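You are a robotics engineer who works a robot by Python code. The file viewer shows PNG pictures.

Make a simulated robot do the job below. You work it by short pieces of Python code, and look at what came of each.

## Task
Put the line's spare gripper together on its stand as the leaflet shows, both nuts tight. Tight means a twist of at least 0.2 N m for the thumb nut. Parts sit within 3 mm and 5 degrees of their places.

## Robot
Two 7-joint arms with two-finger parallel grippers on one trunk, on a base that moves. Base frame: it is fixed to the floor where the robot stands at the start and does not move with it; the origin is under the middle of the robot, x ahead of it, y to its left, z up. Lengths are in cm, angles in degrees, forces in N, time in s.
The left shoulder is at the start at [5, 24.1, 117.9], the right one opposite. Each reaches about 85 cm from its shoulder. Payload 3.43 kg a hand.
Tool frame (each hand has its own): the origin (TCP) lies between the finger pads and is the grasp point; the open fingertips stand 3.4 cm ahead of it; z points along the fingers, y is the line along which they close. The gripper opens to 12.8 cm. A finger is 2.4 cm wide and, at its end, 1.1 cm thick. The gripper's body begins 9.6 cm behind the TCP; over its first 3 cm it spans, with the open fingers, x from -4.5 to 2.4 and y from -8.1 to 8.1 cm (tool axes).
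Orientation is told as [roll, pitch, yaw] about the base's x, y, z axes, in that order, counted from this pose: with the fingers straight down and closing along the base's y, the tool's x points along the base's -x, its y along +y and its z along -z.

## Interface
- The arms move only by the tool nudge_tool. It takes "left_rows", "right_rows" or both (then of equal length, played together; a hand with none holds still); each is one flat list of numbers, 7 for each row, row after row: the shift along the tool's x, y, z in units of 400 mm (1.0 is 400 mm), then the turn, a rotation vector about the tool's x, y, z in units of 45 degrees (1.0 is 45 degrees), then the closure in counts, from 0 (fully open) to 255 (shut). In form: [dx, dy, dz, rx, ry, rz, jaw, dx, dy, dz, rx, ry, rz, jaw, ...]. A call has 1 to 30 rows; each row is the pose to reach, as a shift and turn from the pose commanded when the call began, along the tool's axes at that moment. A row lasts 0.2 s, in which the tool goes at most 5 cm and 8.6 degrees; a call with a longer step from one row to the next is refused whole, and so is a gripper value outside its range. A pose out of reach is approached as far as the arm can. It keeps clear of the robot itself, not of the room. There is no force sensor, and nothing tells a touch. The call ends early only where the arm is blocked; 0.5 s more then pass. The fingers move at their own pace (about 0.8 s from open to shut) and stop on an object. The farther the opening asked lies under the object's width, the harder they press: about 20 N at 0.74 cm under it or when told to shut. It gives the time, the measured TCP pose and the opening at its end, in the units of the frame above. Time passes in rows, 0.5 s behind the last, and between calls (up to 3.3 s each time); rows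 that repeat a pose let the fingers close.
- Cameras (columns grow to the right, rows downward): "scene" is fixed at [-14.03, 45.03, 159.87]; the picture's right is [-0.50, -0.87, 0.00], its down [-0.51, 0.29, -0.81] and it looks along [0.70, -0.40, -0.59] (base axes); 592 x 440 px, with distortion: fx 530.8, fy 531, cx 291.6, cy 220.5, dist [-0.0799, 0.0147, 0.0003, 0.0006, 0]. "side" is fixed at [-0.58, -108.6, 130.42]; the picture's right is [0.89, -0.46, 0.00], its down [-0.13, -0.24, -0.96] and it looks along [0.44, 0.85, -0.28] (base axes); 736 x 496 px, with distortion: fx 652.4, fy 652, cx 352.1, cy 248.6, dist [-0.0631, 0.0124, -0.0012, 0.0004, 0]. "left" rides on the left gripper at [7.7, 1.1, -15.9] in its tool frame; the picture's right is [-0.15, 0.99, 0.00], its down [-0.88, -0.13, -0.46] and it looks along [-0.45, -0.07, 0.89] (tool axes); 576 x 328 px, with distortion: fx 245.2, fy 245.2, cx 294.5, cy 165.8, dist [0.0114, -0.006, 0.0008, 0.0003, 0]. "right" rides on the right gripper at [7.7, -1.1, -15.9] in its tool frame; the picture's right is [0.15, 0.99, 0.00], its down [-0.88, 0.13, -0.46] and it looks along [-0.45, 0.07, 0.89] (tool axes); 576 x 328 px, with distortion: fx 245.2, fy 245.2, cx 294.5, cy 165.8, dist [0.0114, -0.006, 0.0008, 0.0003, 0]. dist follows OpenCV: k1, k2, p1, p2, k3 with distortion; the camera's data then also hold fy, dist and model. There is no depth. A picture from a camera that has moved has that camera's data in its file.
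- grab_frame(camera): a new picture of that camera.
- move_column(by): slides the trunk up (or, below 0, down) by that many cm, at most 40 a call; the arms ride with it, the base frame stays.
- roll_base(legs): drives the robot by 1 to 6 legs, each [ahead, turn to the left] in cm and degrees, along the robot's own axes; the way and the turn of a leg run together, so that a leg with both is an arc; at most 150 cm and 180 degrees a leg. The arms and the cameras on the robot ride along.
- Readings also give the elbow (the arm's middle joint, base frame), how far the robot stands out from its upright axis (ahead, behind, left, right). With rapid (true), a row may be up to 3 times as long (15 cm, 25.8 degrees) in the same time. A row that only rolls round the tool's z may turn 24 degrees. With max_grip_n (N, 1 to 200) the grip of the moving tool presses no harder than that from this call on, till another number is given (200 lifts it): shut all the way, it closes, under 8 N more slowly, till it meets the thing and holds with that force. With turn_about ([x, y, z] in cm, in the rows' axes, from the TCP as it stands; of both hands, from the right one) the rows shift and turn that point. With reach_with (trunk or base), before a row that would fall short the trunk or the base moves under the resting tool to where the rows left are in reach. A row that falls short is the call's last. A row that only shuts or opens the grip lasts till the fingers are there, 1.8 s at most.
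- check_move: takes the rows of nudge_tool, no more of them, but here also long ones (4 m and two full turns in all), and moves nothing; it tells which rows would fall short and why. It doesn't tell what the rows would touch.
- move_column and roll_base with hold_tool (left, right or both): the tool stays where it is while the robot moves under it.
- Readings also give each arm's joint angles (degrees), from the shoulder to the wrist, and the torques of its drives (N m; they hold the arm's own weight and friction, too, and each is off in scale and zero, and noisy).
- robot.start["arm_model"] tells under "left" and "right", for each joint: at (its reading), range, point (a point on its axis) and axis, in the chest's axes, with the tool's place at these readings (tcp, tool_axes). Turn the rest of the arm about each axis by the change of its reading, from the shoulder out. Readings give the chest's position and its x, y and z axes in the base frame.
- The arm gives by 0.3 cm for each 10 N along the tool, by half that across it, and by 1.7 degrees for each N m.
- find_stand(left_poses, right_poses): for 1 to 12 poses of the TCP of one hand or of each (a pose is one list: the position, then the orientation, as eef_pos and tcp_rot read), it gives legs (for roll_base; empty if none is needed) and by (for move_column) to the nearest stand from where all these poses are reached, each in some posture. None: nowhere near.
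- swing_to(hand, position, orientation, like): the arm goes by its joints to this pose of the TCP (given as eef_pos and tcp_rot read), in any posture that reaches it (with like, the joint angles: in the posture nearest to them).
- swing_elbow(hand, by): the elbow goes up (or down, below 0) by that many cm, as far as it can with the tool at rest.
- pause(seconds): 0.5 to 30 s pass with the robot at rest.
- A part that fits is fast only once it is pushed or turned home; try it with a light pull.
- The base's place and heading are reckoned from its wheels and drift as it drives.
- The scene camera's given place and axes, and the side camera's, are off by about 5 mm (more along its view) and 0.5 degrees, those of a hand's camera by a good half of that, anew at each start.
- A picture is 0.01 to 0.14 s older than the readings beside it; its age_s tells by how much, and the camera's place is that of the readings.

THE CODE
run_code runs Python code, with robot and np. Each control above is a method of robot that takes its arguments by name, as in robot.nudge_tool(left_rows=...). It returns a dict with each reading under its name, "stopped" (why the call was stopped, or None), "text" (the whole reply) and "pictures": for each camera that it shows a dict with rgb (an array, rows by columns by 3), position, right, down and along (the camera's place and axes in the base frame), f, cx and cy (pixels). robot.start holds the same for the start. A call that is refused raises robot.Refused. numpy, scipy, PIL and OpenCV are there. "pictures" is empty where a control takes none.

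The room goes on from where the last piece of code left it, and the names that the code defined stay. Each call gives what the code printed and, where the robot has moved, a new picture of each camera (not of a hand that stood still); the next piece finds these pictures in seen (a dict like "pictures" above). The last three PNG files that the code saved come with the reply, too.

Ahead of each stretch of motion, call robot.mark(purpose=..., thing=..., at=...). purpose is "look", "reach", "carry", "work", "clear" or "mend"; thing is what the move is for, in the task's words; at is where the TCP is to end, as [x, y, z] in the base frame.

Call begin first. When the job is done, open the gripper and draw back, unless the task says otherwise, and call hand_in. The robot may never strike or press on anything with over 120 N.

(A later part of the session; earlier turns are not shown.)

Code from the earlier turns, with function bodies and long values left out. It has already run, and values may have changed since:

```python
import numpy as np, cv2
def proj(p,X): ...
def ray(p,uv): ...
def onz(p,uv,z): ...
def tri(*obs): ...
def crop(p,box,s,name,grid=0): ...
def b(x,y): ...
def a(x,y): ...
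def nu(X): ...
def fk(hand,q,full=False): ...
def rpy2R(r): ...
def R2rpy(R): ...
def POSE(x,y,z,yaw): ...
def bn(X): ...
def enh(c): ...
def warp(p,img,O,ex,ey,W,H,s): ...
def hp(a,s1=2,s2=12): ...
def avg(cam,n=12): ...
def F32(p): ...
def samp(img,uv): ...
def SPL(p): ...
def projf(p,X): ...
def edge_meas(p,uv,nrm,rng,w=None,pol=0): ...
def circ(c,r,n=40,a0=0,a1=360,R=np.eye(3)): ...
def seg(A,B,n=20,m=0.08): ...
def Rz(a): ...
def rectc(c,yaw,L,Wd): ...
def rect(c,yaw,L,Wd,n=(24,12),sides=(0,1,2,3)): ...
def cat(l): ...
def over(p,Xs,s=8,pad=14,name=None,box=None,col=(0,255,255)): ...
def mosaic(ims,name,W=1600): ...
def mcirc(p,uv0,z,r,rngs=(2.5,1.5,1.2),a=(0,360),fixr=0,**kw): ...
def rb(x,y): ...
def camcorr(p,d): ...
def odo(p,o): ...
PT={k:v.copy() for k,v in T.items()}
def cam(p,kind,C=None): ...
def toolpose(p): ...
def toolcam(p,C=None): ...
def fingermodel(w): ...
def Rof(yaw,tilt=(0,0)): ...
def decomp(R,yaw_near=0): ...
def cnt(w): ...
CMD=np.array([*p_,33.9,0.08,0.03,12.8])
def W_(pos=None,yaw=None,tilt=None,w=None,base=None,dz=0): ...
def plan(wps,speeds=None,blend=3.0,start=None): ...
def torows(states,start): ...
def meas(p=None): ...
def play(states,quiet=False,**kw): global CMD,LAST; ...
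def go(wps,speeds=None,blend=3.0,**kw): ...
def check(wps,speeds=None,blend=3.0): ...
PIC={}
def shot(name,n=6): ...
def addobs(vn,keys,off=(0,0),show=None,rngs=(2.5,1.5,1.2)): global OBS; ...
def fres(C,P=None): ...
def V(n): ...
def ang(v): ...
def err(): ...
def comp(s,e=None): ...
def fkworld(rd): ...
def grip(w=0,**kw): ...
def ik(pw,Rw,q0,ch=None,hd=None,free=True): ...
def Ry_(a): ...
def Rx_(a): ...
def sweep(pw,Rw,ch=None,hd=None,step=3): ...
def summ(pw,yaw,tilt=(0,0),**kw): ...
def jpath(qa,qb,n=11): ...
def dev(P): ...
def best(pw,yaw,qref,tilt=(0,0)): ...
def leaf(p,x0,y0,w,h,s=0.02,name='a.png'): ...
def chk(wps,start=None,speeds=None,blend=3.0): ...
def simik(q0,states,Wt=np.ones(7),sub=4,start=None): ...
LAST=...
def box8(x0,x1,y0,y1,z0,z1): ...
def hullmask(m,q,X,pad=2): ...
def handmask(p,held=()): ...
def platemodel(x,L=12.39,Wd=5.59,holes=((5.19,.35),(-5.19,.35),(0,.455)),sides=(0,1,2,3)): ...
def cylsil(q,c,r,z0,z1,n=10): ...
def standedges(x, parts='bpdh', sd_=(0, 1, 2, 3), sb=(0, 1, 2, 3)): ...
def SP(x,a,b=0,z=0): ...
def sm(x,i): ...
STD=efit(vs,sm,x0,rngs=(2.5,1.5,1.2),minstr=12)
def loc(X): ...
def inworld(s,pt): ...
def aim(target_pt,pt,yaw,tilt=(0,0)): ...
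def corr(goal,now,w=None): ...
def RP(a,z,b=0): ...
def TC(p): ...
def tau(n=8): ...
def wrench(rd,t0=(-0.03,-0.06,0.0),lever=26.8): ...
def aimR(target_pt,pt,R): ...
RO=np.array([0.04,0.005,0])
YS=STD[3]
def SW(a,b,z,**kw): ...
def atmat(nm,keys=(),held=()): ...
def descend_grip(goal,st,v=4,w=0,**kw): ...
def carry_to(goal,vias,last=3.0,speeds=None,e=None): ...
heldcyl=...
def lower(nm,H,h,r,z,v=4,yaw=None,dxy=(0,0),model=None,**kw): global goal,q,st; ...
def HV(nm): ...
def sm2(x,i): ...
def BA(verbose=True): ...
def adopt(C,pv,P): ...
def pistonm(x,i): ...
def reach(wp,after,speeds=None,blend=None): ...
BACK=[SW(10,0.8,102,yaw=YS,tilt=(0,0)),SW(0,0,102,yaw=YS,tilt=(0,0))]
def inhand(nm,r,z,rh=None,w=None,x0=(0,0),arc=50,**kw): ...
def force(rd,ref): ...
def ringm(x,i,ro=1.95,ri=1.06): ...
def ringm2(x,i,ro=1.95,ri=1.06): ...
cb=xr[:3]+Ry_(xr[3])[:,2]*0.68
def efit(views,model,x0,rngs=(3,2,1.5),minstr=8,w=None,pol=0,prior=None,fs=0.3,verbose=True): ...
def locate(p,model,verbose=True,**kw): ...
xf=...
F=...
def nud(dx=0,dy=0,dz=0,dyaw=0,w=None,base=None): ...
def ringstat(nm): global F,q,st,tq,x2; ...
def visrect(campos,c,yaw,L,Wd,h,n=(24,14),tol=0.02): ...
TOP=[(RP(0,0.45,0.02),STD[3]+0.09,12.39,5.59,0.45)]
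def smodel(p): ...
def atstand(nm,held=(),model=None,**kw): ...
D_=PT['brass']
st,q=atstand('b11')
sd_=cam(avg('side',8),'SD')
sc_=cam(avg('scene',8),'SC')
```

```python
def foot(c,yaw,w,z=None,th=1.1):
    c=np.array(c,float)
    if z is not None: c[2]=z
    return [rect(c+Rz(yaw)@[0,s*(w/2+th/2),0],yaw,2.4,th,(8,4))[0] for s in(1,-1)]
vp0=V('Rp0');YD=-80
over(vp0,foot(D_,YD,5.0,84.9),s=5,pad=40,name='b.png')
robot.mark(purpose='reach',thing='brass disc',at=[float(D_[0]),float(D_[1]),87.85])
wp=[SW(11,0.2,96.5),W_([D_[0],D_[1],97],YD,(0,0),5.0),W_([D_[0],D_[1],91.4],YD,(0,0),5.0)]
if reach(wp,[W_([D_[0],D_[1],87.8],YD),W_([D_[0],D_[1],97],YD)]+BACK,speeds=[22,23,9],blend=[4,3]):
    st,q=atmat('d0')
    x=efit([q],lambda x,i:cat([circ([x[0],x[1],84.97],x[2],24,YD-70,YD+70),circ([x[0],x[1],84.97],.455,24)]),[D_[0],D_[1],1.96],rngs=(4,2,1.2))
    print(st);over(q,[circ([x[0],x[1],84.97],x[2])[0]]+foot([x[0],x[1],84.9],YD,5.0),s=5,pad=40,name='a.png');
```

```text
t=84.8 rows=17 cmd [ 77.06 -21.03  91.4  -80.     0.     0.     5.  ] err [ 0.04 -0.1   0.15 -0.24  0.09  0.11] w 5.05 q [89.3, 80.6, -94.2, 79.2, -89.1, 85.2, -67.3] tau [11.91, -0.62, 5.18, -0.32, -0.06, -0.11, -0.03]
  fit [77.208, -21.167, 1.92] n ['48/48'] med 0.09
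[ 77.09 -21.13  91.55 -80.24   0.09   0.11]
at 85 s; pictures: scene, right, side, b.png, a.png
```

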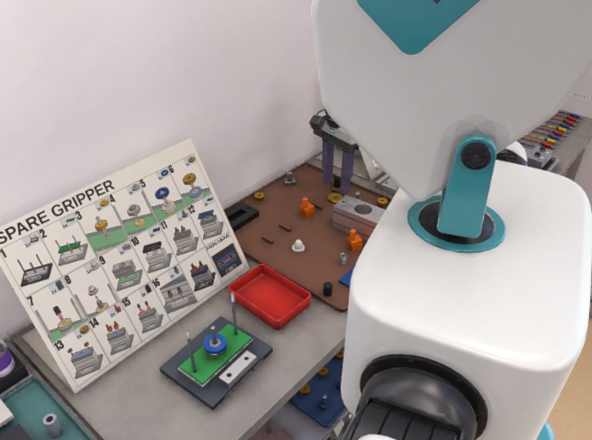

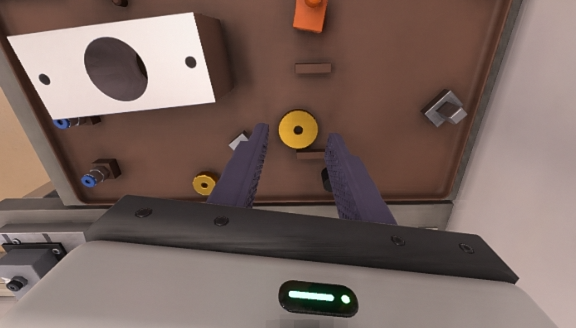

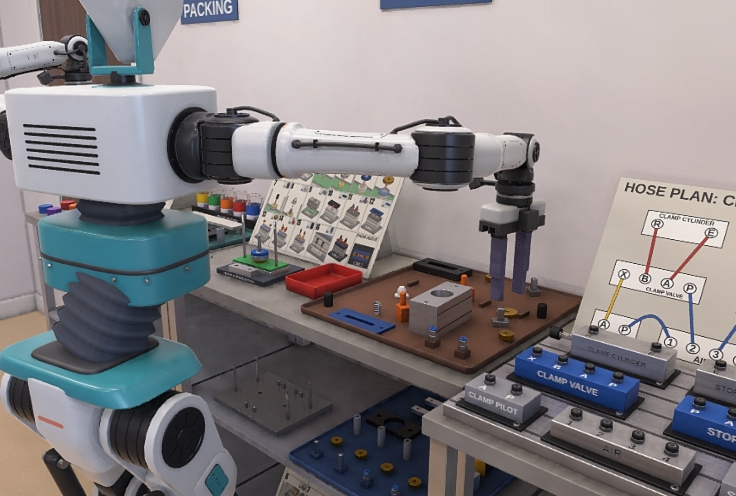

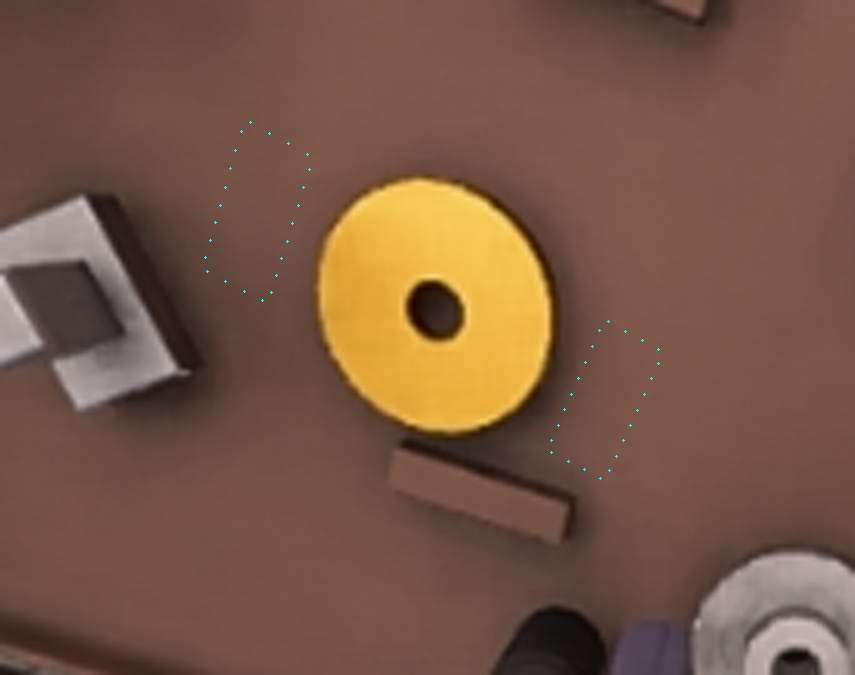

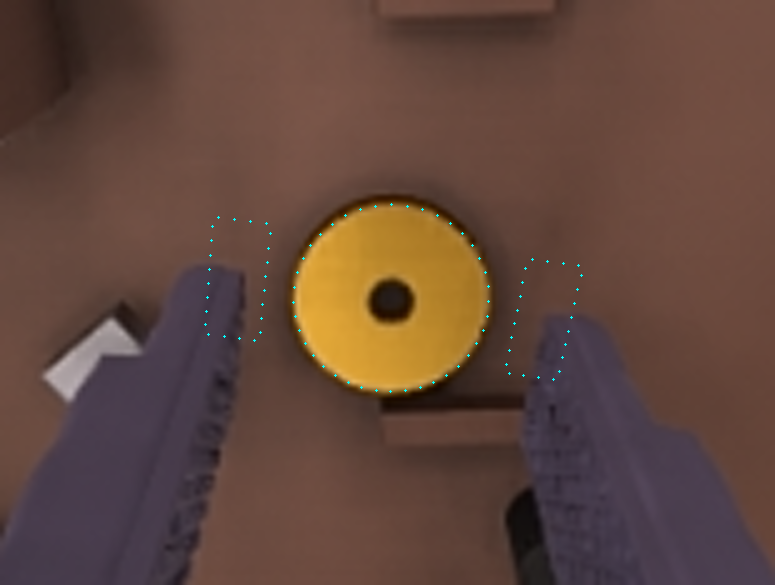

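```python
descend_grip(np.array([x[0],x[1]+0.08,87.84,YD,0,0]),st,v=5)
m=meas();DH=inhand('d1',1.93,m[2]-84.97,.455,w=(1,1,-0.5));im0=inhand.im;print(DH)
EST=np.array([0.12,-0.04,-0.08,-0.1,0,0])
if 3.6<LAST['right_gripper_width']<4.0:
    goal=aim(RP(0,7.0),DH+[0,0,0.7],YS)
    robot.mark(purpose='carry',thing='brass disc',at=[float(goal[0]),float(goal[1]),92.7])
    carry_to(goal,[W_(dz=10),SW(10,0.8,102,yaw=YS)],last=5)
    st,q=atstand('d2',heldcyl(DH,2.0,.7));print(st-goal,loc(inworld(st,DH+[0,0,.7])),wrench(LAST));REF=LAST
    inhand('d2b',1.93,DH[2],.455,w=(1,1,-.5),x0=DH[:2])
    mosaic([im0,over(q,[circ(RP(0,6.6),.25,12)[0]],s=9,pad=28)],'a.png')
```

```text
t=87.2 rows=8 cmd [ 77.17 -20.99  87.69 -79.76  -0.09  -0.11   0.  ] err [ 0.09 -0.02  0.29 -0.12 -0.04 -0.05] w 3.83 q [84.7, 79.4, -95.7, 77.5, -88.8, 79.1, -68.0] tau [12.8, 1.02, 4.85, -0.29, -0.05, 0.02, 0.02]
  fit [-0.026, 0.012] n ['52/52'] med 0.18
[-0.03  0.01  3.  ]
t=91.7 rows=21 cmd [ 45.15  25.25  96.98 -67.31   0.     0.     0.  ] err [ 0.18  0.2  -0.04 -0.32  0.08 -0.12] w 3.83 q [95.7, 15.2, -91.5, 97.5, -84.6, 89.4, 3.7] tau [20.55, 0.87, 5.56, -0.26, -0.1, -0.13, 0.02]
  locate d [-0.05 -0.09  0.01 -0.08  0.   -0.03] n 159
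[ 0.    0.13  0.05 -0.24  0.01 -0.12] [-0.08  0.07  7.05] (array([-0.07, -0.07,  0.02]), array([ 0.28, -0.25]))
  fit [0.012, -0.015] n ['52/52'] med 0.28
at 92 s; pictures: scene, right, side, a.png
```

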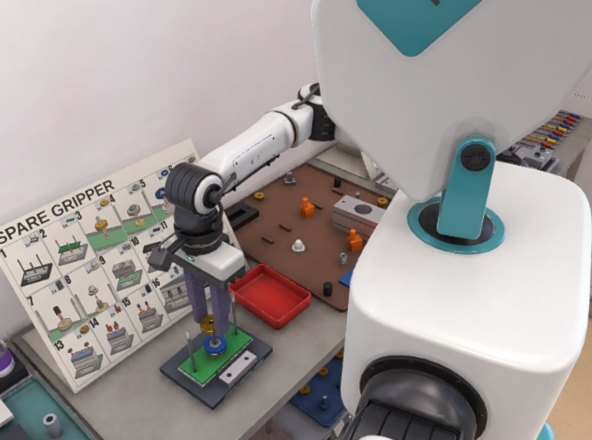

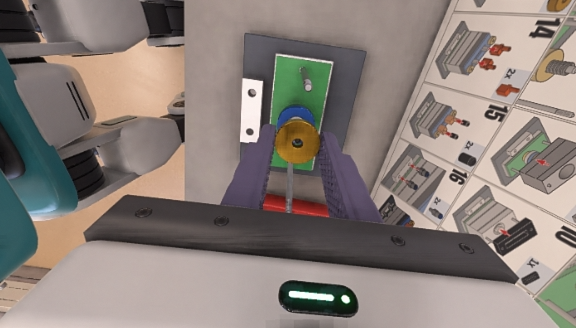

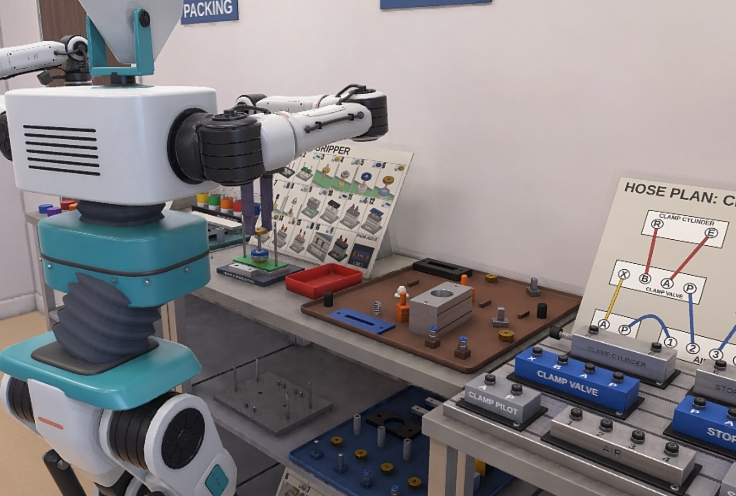

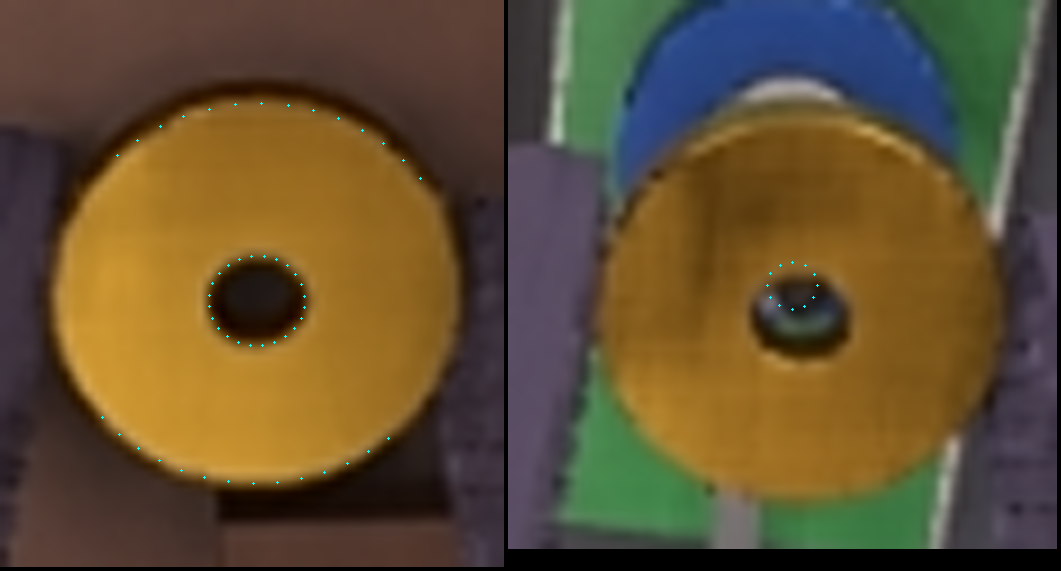

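```python
def lower(nm,H,h,r,z,v=4,yaw=None,dxy=(0,0),lead=0.0,held=None,tilt=(0,0),**kw):
    global st,q,goal,F
    goal=aim(RP(dxy[0],z,dxy[1]),np.array(H)+[0,0,h],YS if yaw is None else yaw,tilt);s=corr(goal,st)
    S=plan([s],[v])
    if lead:
        s0=s.copy();s0[2]=CMD[2]-lead;S=np.vstack([s0,plan([s],[v],start=s0)])
    play(S,**kw)
    st,q=atstand(nm,heldcyl(H,r,h) if held is None else held);F=force(LAST,REF)
    print('  off goal',st-goal,'part bottom',loc(inworld(st,np.array(H)+[0,0,h])),'F',F)
lower('d3',DH,.7,2.0,5.2,v=3,dxy=(0.02,0),lead=0.08)
if F[2]<3 and np.linalg.norm(F[:2])<2.5:
    lower('d4',DH,.7,2.0,2.92,v=4)
inhand('d4b',1.96,DH[2],None,w=(1,1,-.5),x0=DH[:2])
sd_=cam(avg('side',8),'SD')
mosaic([inhand.im,over(sd_,[circ(RP(0,3.62),1.95,30)[0]],s=14,pad=12,col=(255,0,0))],'a.png')
```

```text
t=93.1 rows=6 cmd [ 45.15  25.11  95.12 -67.07  -0.01   0.12   0.  ] err [ 0.2   0.07  0.05 -0.1   0.52 -0.17] w 3.83 q [94.1, 15.9, -92.7, 98.7, -86.6, 87.5, 3.7] tau [18.58, 0.75, 4.12, 0.14, 0.43, 1.16, 0.03]
  locate d [-0.06 -0.    0.07 -0.06  0.01 -0.01] n 151
  off goal [ 0.01 -0.04  0.15  0.23  0.46 -0.05] part bottom [0.07 0.01 5.35] F [-4.83  1.66  0.95]
  fit [0.005, 0.003] n ['27/28'] med 0.11
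at 93 s; pictures: scene, right, side, a.png
```

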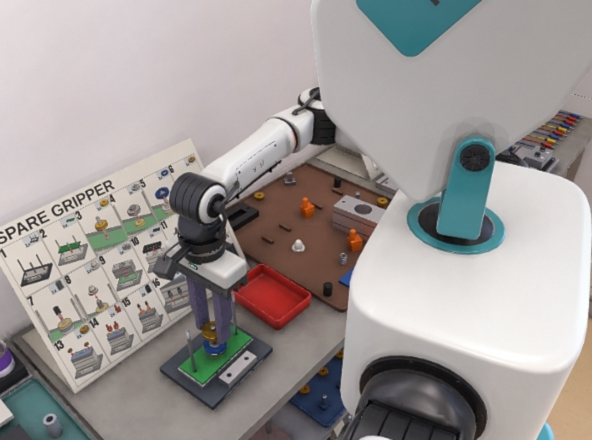

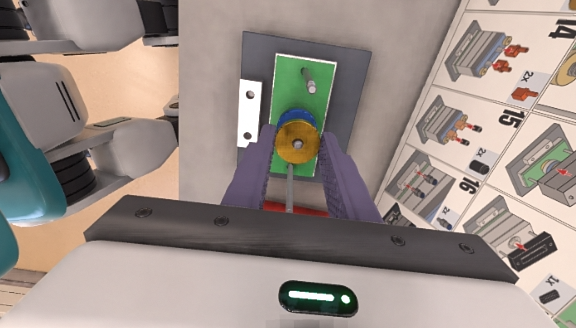

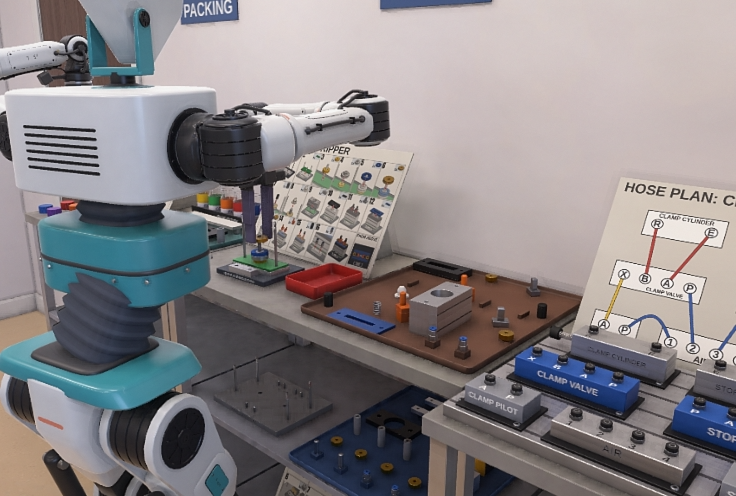

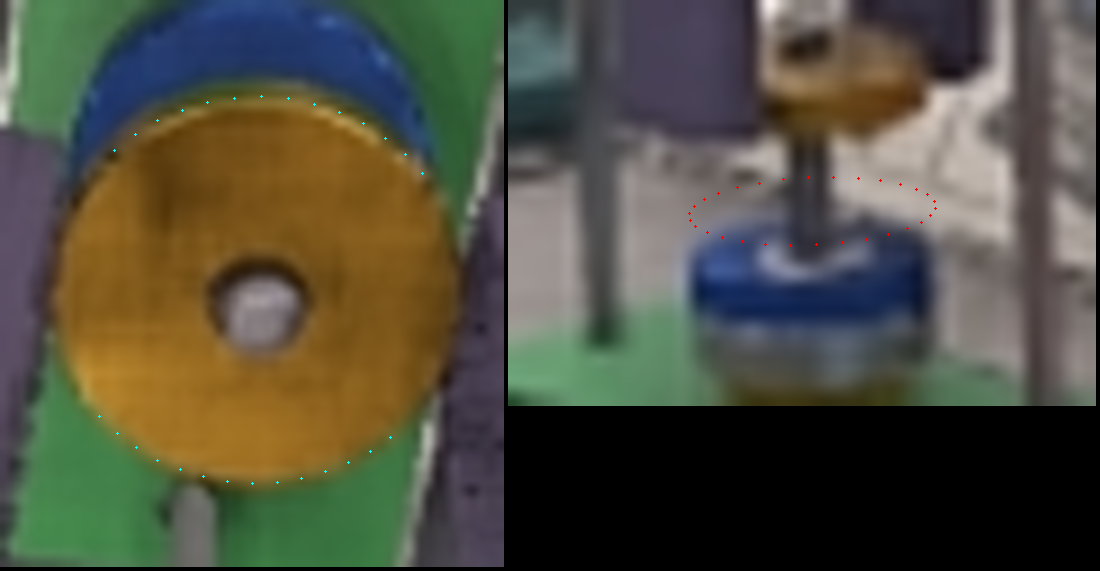

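```python
EST=np.array([0.10,-0.04,0.08,-0.1,0.05,0])
def lower(nm,H,h,r,z,v=4,yaw=None,dxy=(0,0),lead=0.0,held=None,tilt=(0,0),k=0.0,e=None,**kw):
    global st,q,goal,F
    goal=aim(RP(dxy[0],z,dxy[1]),np.array(H)+[0,0,h],YS if yaw is None else yaw,tilt)
    s=CMD.copy();s[:6]=goal-((1-k)*(EST if e is None else e)+k*(st-CMD[:6]))
    S=plan([s],[v])
    if lead:
        s0=s.copy();s0[2]=CMD[2]-lead;S=np.vstack([s0,plan([s],[v],start=s0)])
    play(S,quiet=True,**kw)
    st,q=atstand(nm,heldcyl(H,r,h) if held is None else held,verbose=False);F=force(LAST,REF)
    print(nm,'t',LAST['time'],'true err',st-CMD[:6],'part bottom',loc(inworld(st,np.array(H)+[0,0,h])),'F',F,'w',LAST['right_gripper_width'])
DH[0]=0
lower('d4',DH,.7,2.0,2.92,v=4,lead=0.1)
robot.mark(purpose='clear',thing='brass disc',at=[float(v) for v in SP(STD,0,0,9.6)])
if F[2]>2 or loc(inworld(st,DH+[0,0,.7]))[2]<3.1: grip(5.2)
sd_=cam(avg('side',8),'SD')
ims=[over(sd_,[circ(RP(0,3.62),1.95,30)[0]],s=14,pad=12,col=(255,0,0))]
c=PT['spring']
for v in (V('R2'),V('R3'),V('SD'),V('SC')): ims.append(over(v,[circ(c,.65,16)[0],circ([c[0],c[1],84.27],.65,16)[0]],s=13,pad=5,col=(255,0,0)))
c=PT['cone']
for v in (V('R3'),V('R6'),V('SD')): ims.append(over(v,[circ(c,.55,16)[0],circ([c[0],c[1],84.27],1.4,24)[0]],s=11,pad=5,col=(255,0,0)))
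mosaic(ims,'a.png')
```

```text
d4 t 94.5 true err [ 0.1  -0.03  0.13  0.16  0.01 -0.04] part bottom [0.03 0.02 2.97] F [-0.66  0.03  1.99] w 3.83
t=95.3 rows=1 cmd [ 45.18  25.23  92.74 -67.31  -0.05   0.     5.2 ] err [ 0.18 -0.06  0.   -0.36  0.06  0.01] w 5.25 q [91.8, 15.5, -94.6, 98.0, -88.9, 85.8, 4.0] tau [20.06, 0.17, 5.25, -0.13, -0.04, -0.07, -0.02]
at 95 s; pictures: scene, right, side, a.png
```

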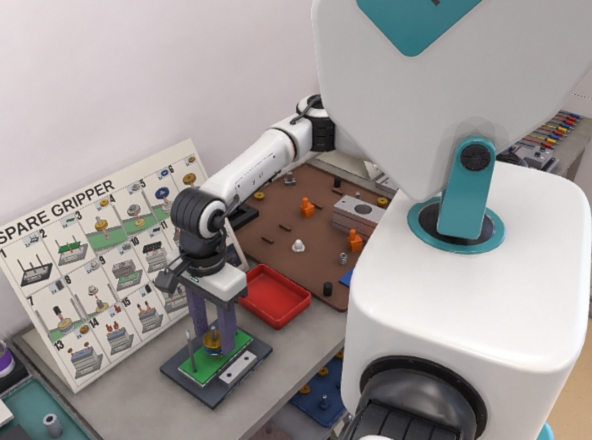

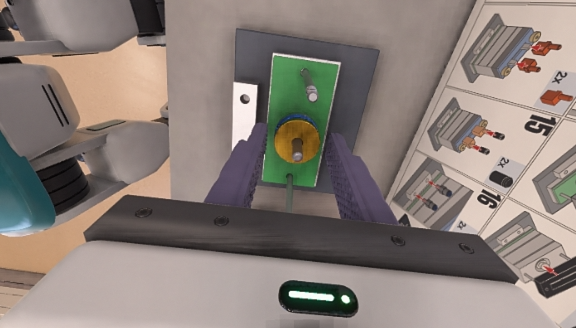

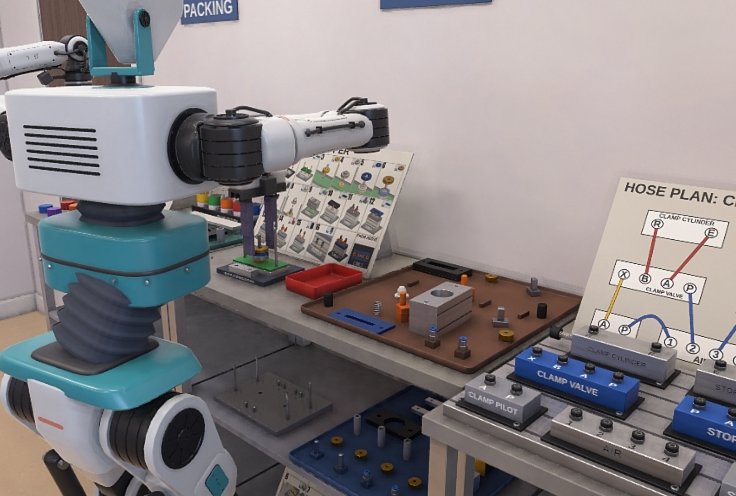

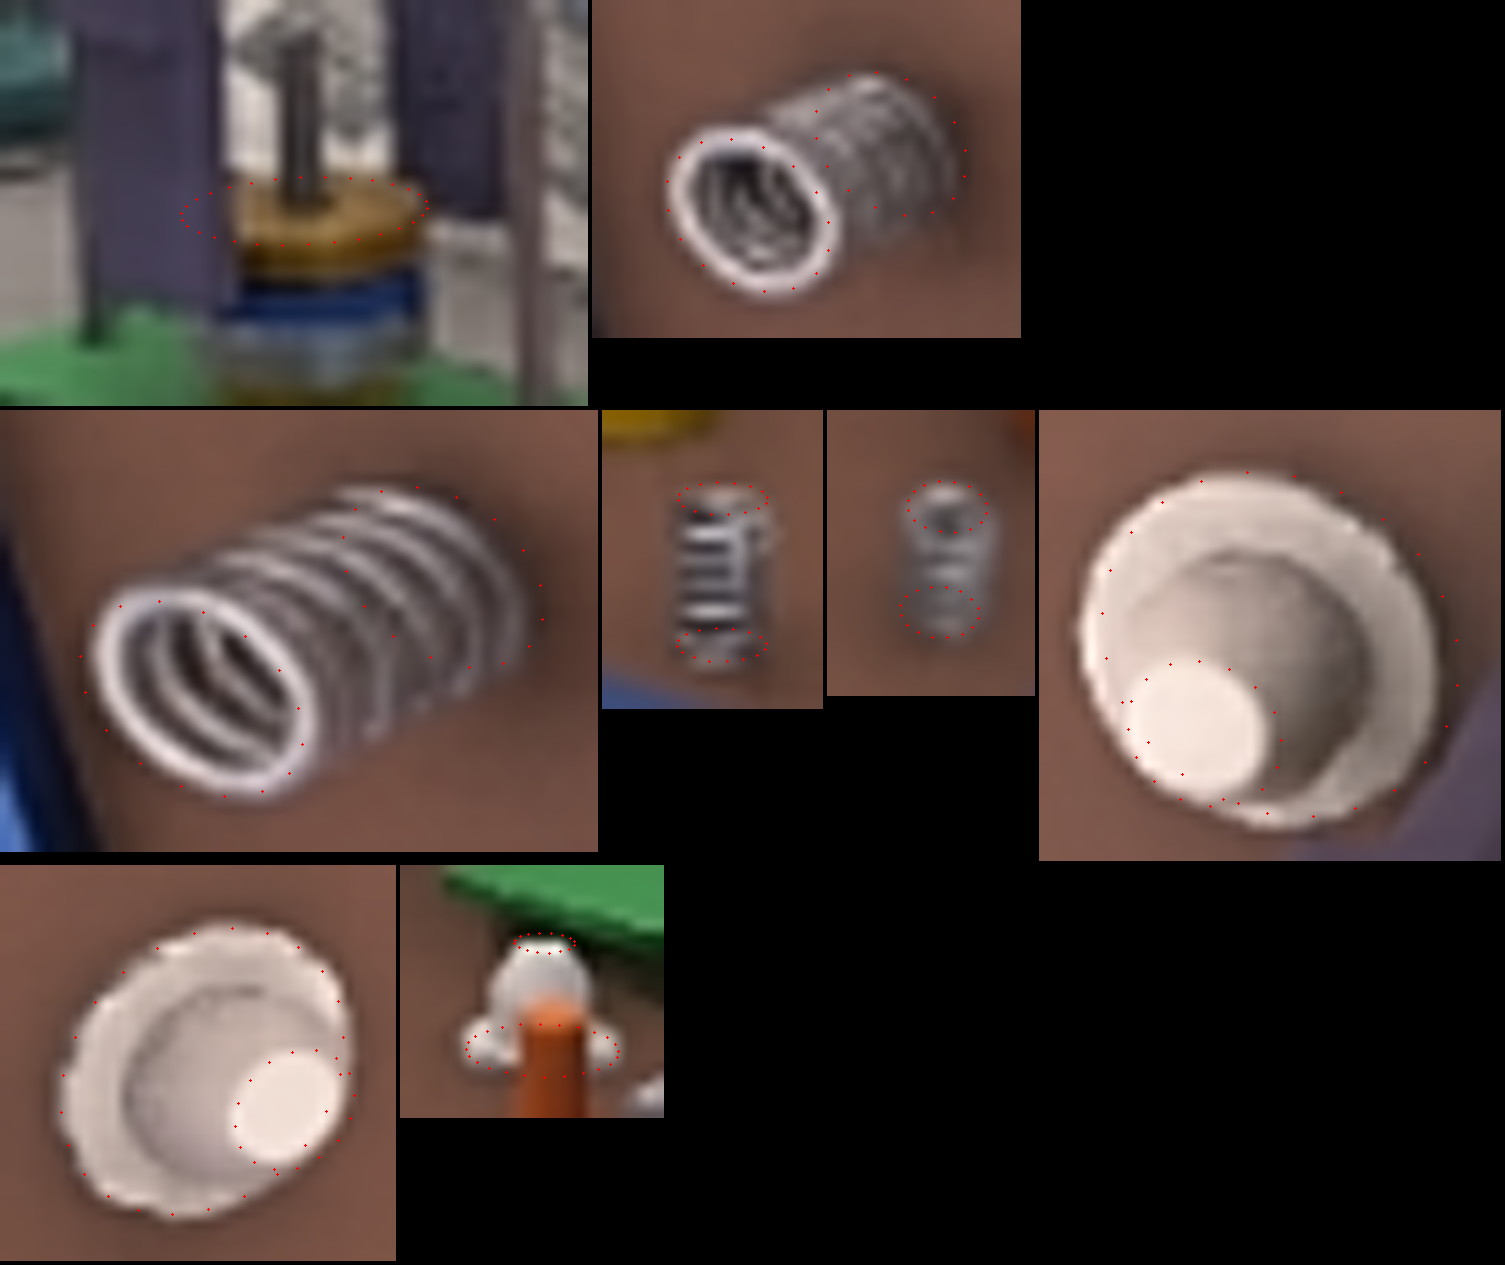

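```python
vv=[V('R2'),V('R3'),V('R1')]
xsP=efit(vv,lambda x,i:cat([circ(x[:3],x[3],24)]),[*PT['spring'][:2],86.42,.7],rngs=(1.2,1),w=(1,1,1),pol=0)
xcT=efit([V('R2'),V('R3'),V('R6')],lambda x,i:circ(x[:3],x[3],24),[*PT['cone'][:2],86.3,.53],rngs=(1.2,1),w=(1,1,1))
xcF=efit([V('R2'),V('R3'),V('R6')],lambda x,i:circ([xcT[0],xcT[1],x[0]],x[1],24),[84.6,1.38],rngs=(1.2,1),w=(0,1,1))
S_=xsP[:3];YSP=-67
robot.mark(purpose='reach',thing='spring',at=[float(S_[0]),float(S_[1]),88.4])
wp=[SW(0.1,0,96.5,yaw=YS,tilt=(0,0)),SW(11,0.2,97),W_([S_[0],S_[1],95.5],YSP,(0,0),3.0),W_([S_[0],S_[1],90.4],YSP,(0,0),3.0)]
if reach(wp,[W_([S_[0],S_[1],88.3],YSP),W_([S_[0],S_[1],95],YSP)]+BACK):
    st,q=atmat('s0')
    x=efit([q],lambda x,i:circ([x[0],x[1],S_[2]],x[2],24),[S_[0],S_[1],.7],rngs=(2,1.2),w=(1,1,1))
    print(st);over(q,[circ([x[0],x[1],S_[2]],x[2])[0]]+foot([x[0],x[1],85],YSP,3.0),s=6,pad=25,name='a.png');
```

```text
fit [56.017, -8.854, 86.382, 0.674] n ['23/24', '24/24', '22/24'] med 0.19
  fit [65.011, -3.104, 86.321, 0.513] n ['24/24', '24/24', '24/24'] med 0.11
  fit [84.566, 1.396] n ['24/24', '18/24', '24/24'] med 0.16
t=98.6 rows=14 cmd [ 56.02  -8.85  90.4  -67.     0.     0.     3.  ] err [-0.01 -0.1   0.06 -0.08 -0.01  0.19] w 2.99 q [87.2, 87.1, -96.0, 131.4, -96.0, 83.6, -34.3] tau [8.79, 0.7, 4.26, 0.61, -0.02, -0.05, 0.06]
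  fit [55.991, -8.842, 0.622] n ['24/24'] med 0.27
[ 56.01  -8.95  90.46 -67.08  -0.01   0.19]
at 99 s; pictures: scene, right, side, a.png
```

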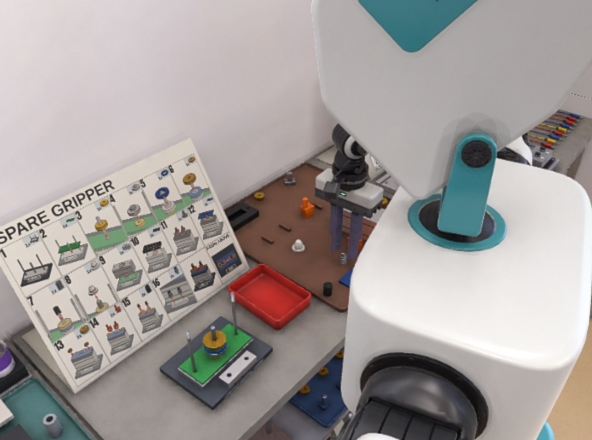

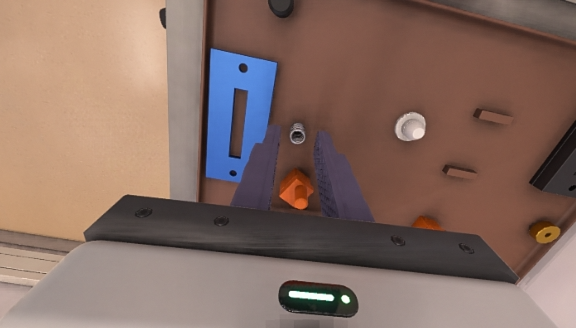

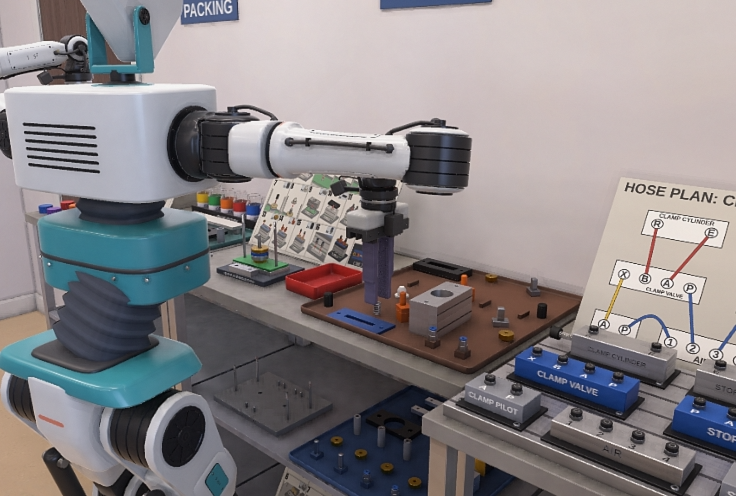

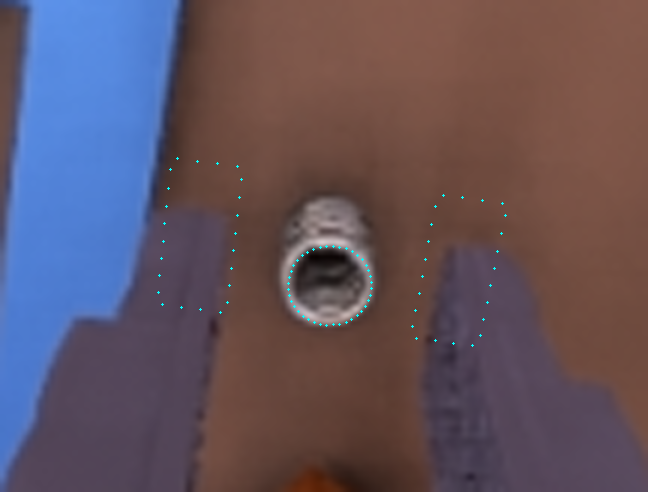

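```python
x=efit([q],lambda x,i:cat([circ([x[0],x[1],S_[2]],.68,24),circ([x[0],x[1],S_[2]],.48,24)]),[*onz(q,projf(q,[x[0],x[1],S_[2]])[0]+[-.5,-.6],S_[2])[:2]],rngs=(.9,.8),w=(1,1,1))
descend_grip(np.array([x[0],x[1],88.3,YSP,0,0]),st,v=4)
m=meas();p=shot('s1');tq=TC(p);zt=m[2]-S_[2];c0=Rof(m[3],m[4:6]).T@(np.array([x[0],x[1],S_[2]])-m[:3]);print(c0)
def sprm(x,i): return cat([circ([x[0],x[1],zt],.68,10,-50,50),circ([x[0],x[1],zt],.68,10,130,230),circ([x[0],x[1],zt],.48,24)])
x=efit([tq],sprm,[c0[0],0],rngs=(1.0,.8),w=(1,1,1));SH_=np.array([x[0],x[1],zt]);im0=over(tq,sprm(x,0)[0],s=12,pad=14)
if 1.0<LAST['right_gripper_width']<1.5:
    goal=aim(RP(0,7.1),SH_+[0,0,2.11],YS)
    robot.mark(purpose='carry',thing='spring',at=[float(goal[0]),float(goal[1]),93.9])
    carry_to(goal,[W_(dz=7),SW(10,0.8,102.4,yaw=YS)],last=4.8)
    st,q=atstand('s2',heldcyl(SH_,.7,2.1));print('true err',st-CMD[:6],loc(inworld(st,SH_+[0,0,2.11])),wrench(LAST));REF=LAST
    sd_=cam(avg('side',8),'SD');sc_=cam(avg('scene',8),'SC')
    mosaic([im0,over(TC(PIC['s2']),[sprm(x,0)[0],circ(SH_+[0,0,2.11],.68,10,-80,80)[0]],s=12,pad=14)]+[over(v,[circ(inworld(st,SH_+[0,0,2.11]),.68,12)[0],RP(0,6.6)],s=14,pad=12,col=(255,0,0)) for v in(sd_,sc_)],'a.png')
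```

```text
fit [55.912, -8.802] n ['37/48'] med 0.16
t=100.6 rows=7 cmd [ 55.92  -8.71  88.24 -66.92   0.01  -0.19   0.  ] err [ 0.    0.08 -0.06 -0.1  -0.11 -0.02] w 1.35 q [84.2, 85.6, -97.8, 130.8, -99.6, 80.3, -32.9] tau [8.95, 1.86, 4.31, 0.55, -0.04, -0.04, -0.01]
[-0.15 -0.09  1.81]
  fit [-0.155, -0.011] n ['35/44'] med 0.27
t=104.1 rows=16 cmd [ 45.14  25.38  97.13 -67.31  -0.05   0.     0.  ] err [-0.14  0.04  0.03 -0.19  0.11 -0.24] w 1.34 q [97.4, 14.8, -93.2, 97.6, -83.3, 88.0, 3.9] tau [20.15, 1.07, 5.25, -0.34, -0.13, -0.14, 0.07]
  locate d [ 0.04 -0.01 -0.01 -0.05  0.01 -0.03] n 173
true err [-0.11  0.01  0.03 -0.22  0.05 -0.23] [-0.08 -0.15  7.05] (array([-0.1 , -0.09,  0.07]), array([ 0.32, -0.36]))
at 104 s; pictures: scene, right, side, a.png
```

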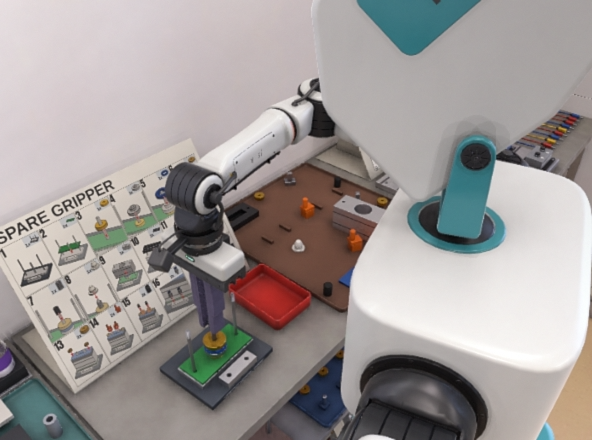

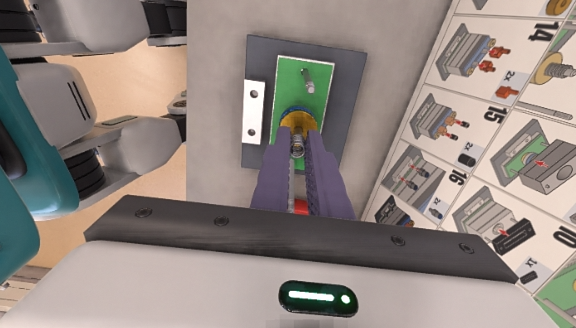

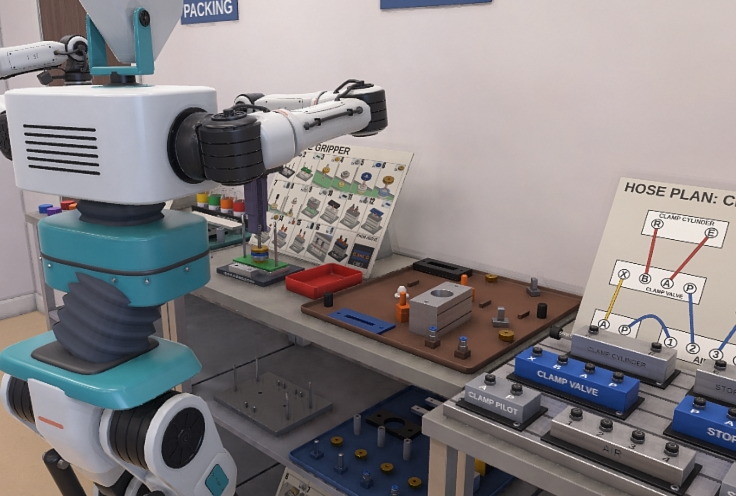

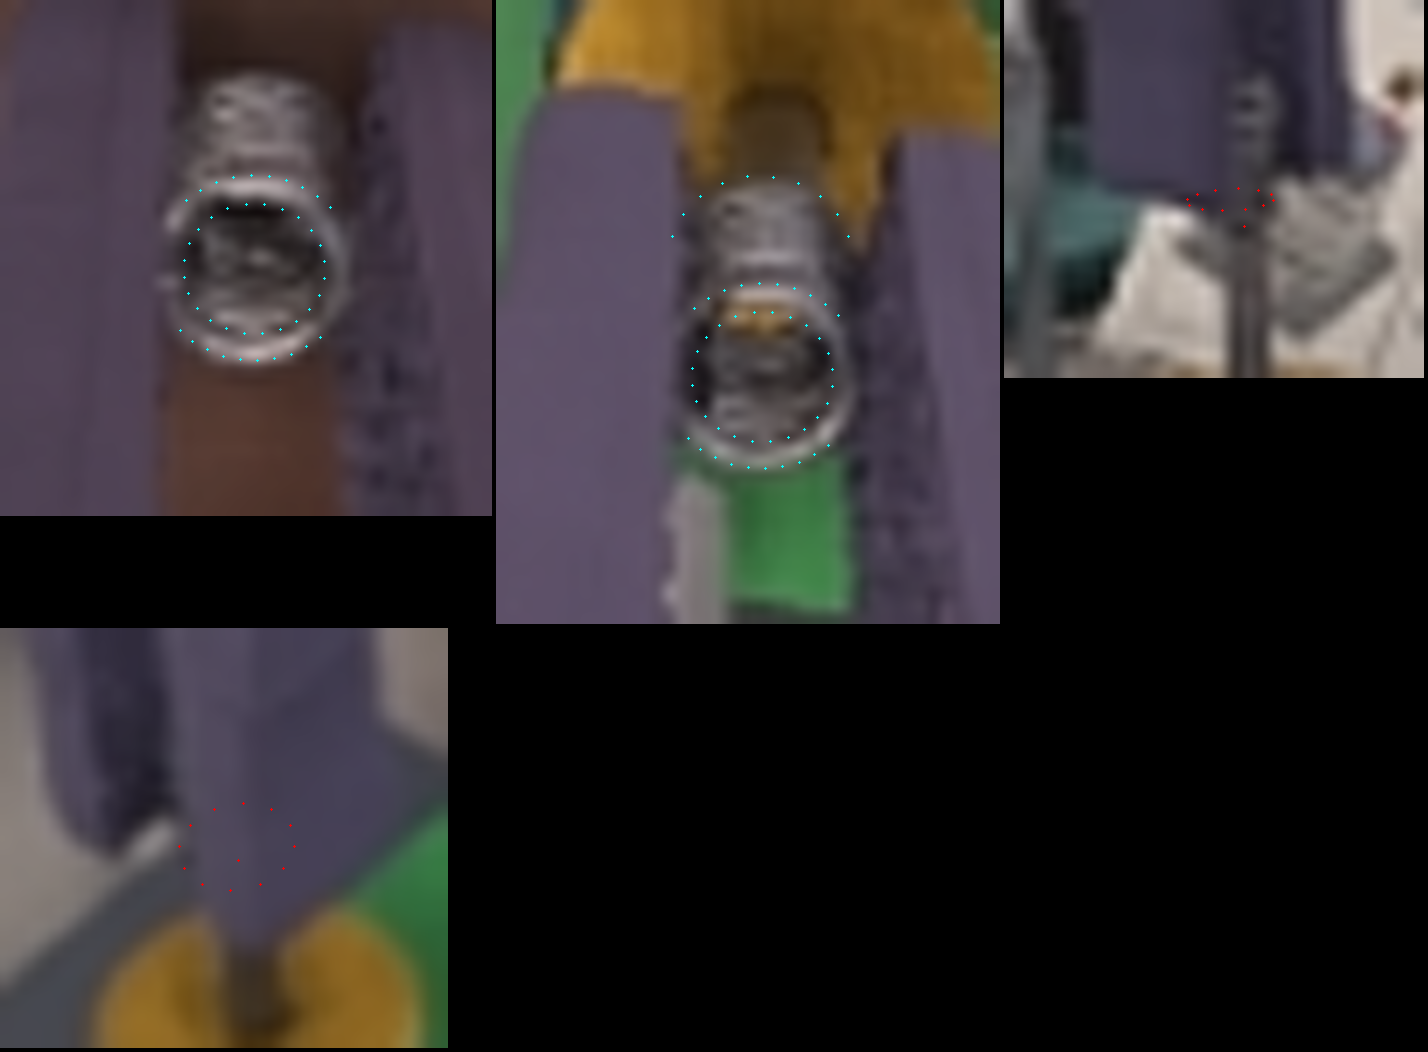

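```python
lower('s3',SH_,2.11,.7,6.72,v=1.5,k=0.5)
d=loc(inworld(st,SH_+[0,0,2.11]))-RO
if np.linalg.norm(d[:2])<0.11:
    lower('s4',SH_,2.11,.7,5.3,v=2.5,k=0.7)
    if F[2]<3 and np.linalg.norm(F[:2])<3: lower('s5',SH_,2.11,.7,3.66,v=3,k=0.7)
sd_=cam(avg('side',8),'SD');p=shot('s9')
mosaic([over(TC(p),[sprm(x,0)[0],circ(SH_+[0,0,2.11],.68,10,-80,80)[0]],s=12,pad=14),over(sd_,[circ(inworld(st,SH_+[0,0,2.11]),.68,12)[0],RP(0,6.6)],s=14,pad=12,col=(255,0,0))],'a.png')
```

```text
s3 t 104.8 true err [-0.06 -0.02  0.21 -0.29  0.09 -0.34] part bottom [ 0.03 -0.04  6.88] F [-0.94 -0.3   1.86] w 1.34
s4 t 106.3 true err [ 0.05  0.03  0.05 -0.11  0.16  0.23] part bottom [-0.01  0.06  5.18] F [-4.05 -1.86  0.78] w 1.34
at 106 s; pictures: scene, right, side, a.png
```

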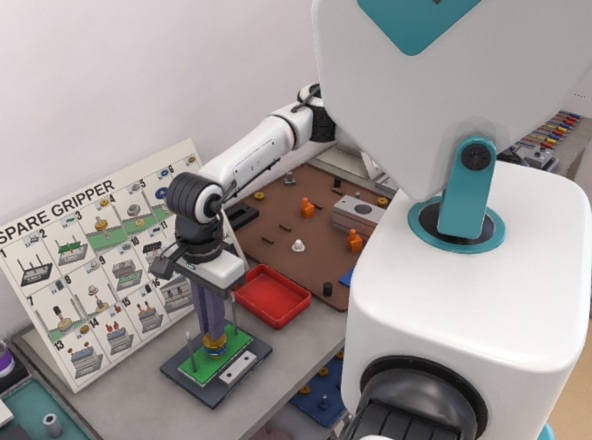

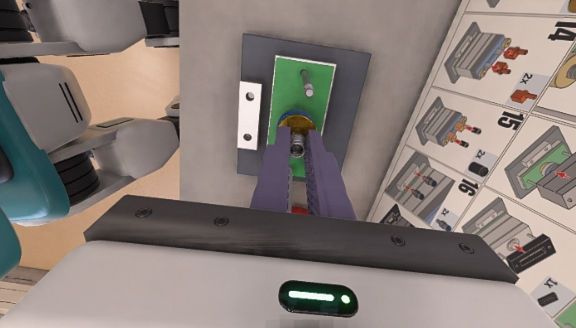

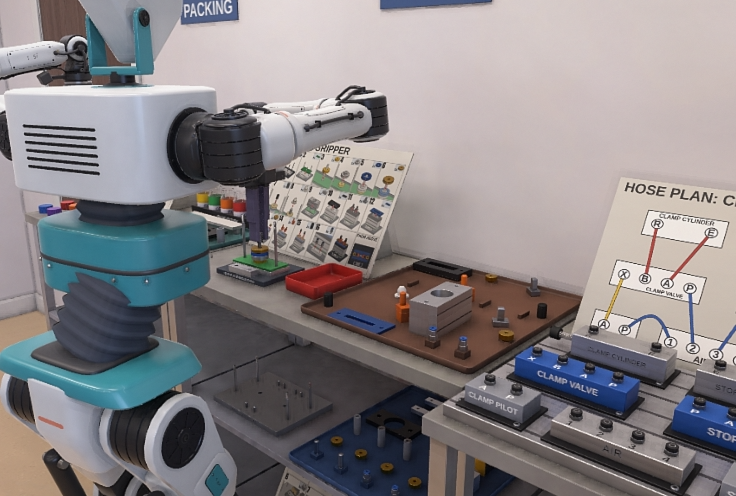

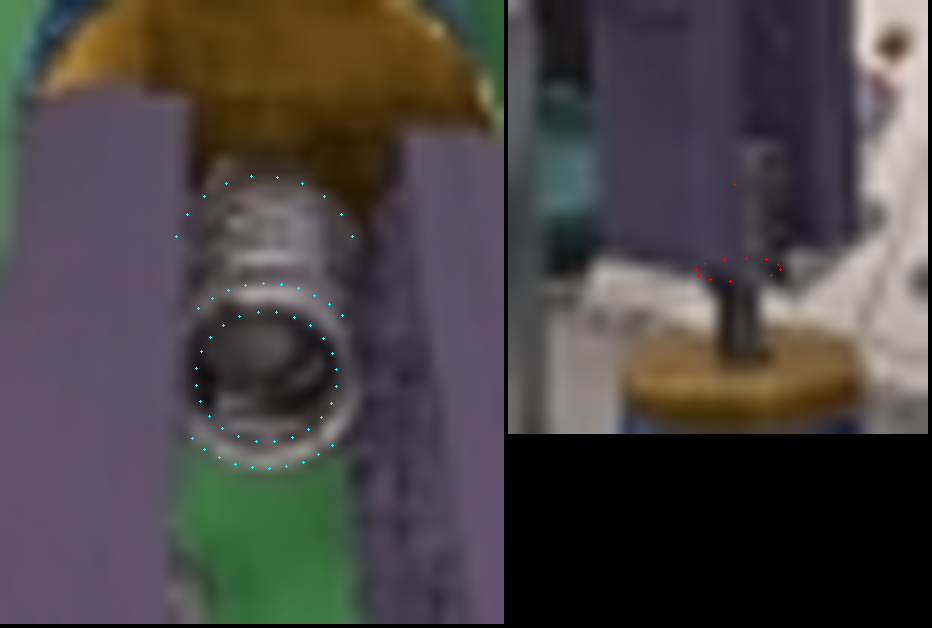

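```python
lower('s5',SH_,2.11,.7,3.68,v=3,k=0,dxy=(-0.06,0),lead=0.1)
C_=xcT[:3].copy();YC=-67
if loc(inworld(st,SH_+[0,0,2.11]))[2]<3.95:
    robot.mark(purpose='clear',thing='spring',at=[float(v) for v in SP(STD,0,0,11)])
    grip(3.4)
    robot.mark(purpose='reach',thing='white cone',at=[float(C_[0]),float(C_[1]),88.1])
    wp=[SW(0.05,0,97.2,yaw=YS,tilt=(0,0)),SW(11,0.2,97.5),W_([C_[0],C_[1],95.5],YC,(0,0),3.6),W_([C_[0],C_[1],90.4],YC,(0,0),3.6)]
    if reach(wp,[W_([C_[0],C_[1],88.],YC),W_([C_[0],C_[1],95],YC)]+BACK):
        st,q=atmat('c0')
        x=efit([q],lambda x,i:cat([circ([x[0],x[1],C_[2]],.513,24),circ([x[0],x[1],84.57],1.396,24)]),[C_[0],C_[1]],rngs=(2.5,1.2),w=(0,1,1))
        sd_=cam(avg('side',8),'SD');sc_=cam(avg('scene',8),'SC')
        print(st);mosaic([over(q,[circ([x[0],x[1],C_[2]],.513)[0],circ([x[0],x[1],84.57],1.396)[0]],s=12,pad=6)]+[over(v,[circ(RP(0,5.77),.68,12)[0],RP(0,6.6),circ(RP(0,3.66),1.95,24)[0]],s=14,pad=8,col=(255,0,0)) for v in(sd_,sc_)],'a.png')
```

```text
s5 t 107.7 true err [ 0.14 -0.04  0.37 -0.15  0.03  0.04] part bottom [-0.    0.04  3.97] F [-1.47  0.62  6.32] w 1.34
at 108 s; pictures: scene, right, side
```

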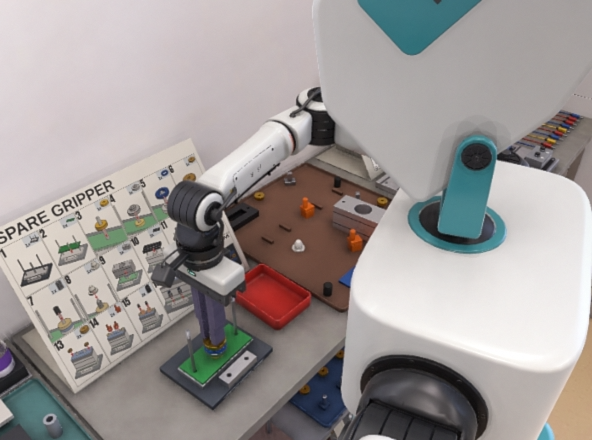

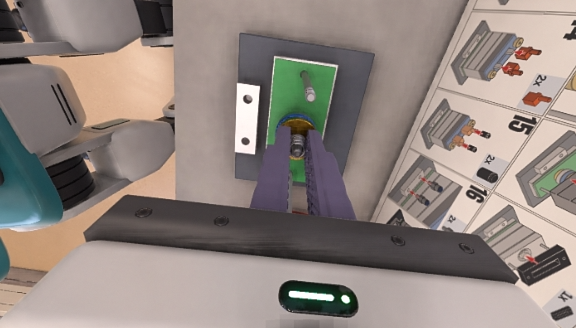

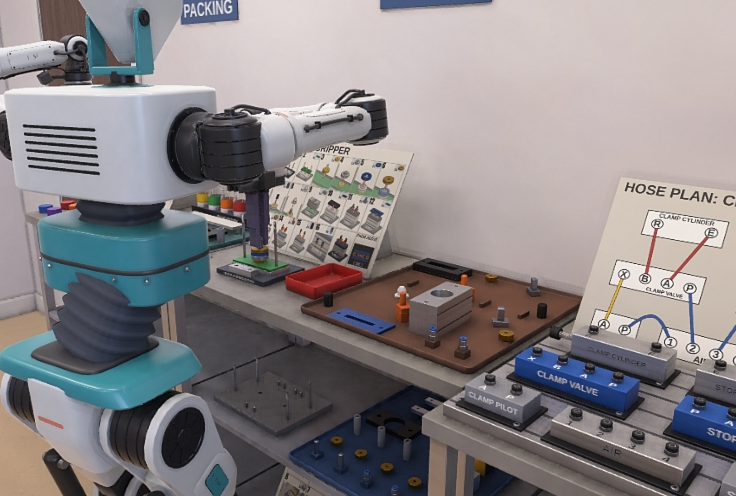

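```python
sd_=cam(avg('side',8),'SD');im0=over(sd_,[circ(RP(0,3.66),1.95,24)[0],RP(0,6.6)],s=14,pad=8,col=(255,0,0))
robot.mark(purpose='clear',thing='spring',at=[float(v) for v in SP(STD,0,0,11)])
play([nud(dz=0.2,w=3.4)]*3)
sd_=cam(avg('side',8),'SD');sc_=cam(avg('scene',8),'SC');st,q=atstand('s6')
mosaic([im0]+[over(v,[circ(RP(0,5.8),.68,12)[0],circ(RP(0,3.66),.68,12)[0],RP(0,6.6),circ(RP(0,3.66),1.95,24)[0]],s=14,pad=8,col=(255,0,0)) for v in(sd_,sc_)]+[over(q,[circ(RP(0,5.8),.68,12)[0],circ(RP(0,3.66),.68,12)[0],circ(RP(0,6.6),.25,8)[0],circ(RP(0,3.66),1.95,24)[0]],s=11,pad=8,col=(255,0,0))],'a.png')
```

```text
t=108.5 rows=3 cmd [ 45.12  25.44  93.91 -67.31  -0.05   0.     3.4 ] err [ 0.23 -0.02 -0.07 -0.13  0.    0.04] w 3.43 q [94.2, 15.1, -95.5, 97.6, -86.5, 85.3, 3.6] tau [20.42, 0.66, 5.28, -0.07, -0.03, -0.17, -0.06]
  locate d [-0.01 -0.04  0.03 -0.06 -0.   -0.  ] n 157
at 108 s; pictures: scene, right, side, a.png
```

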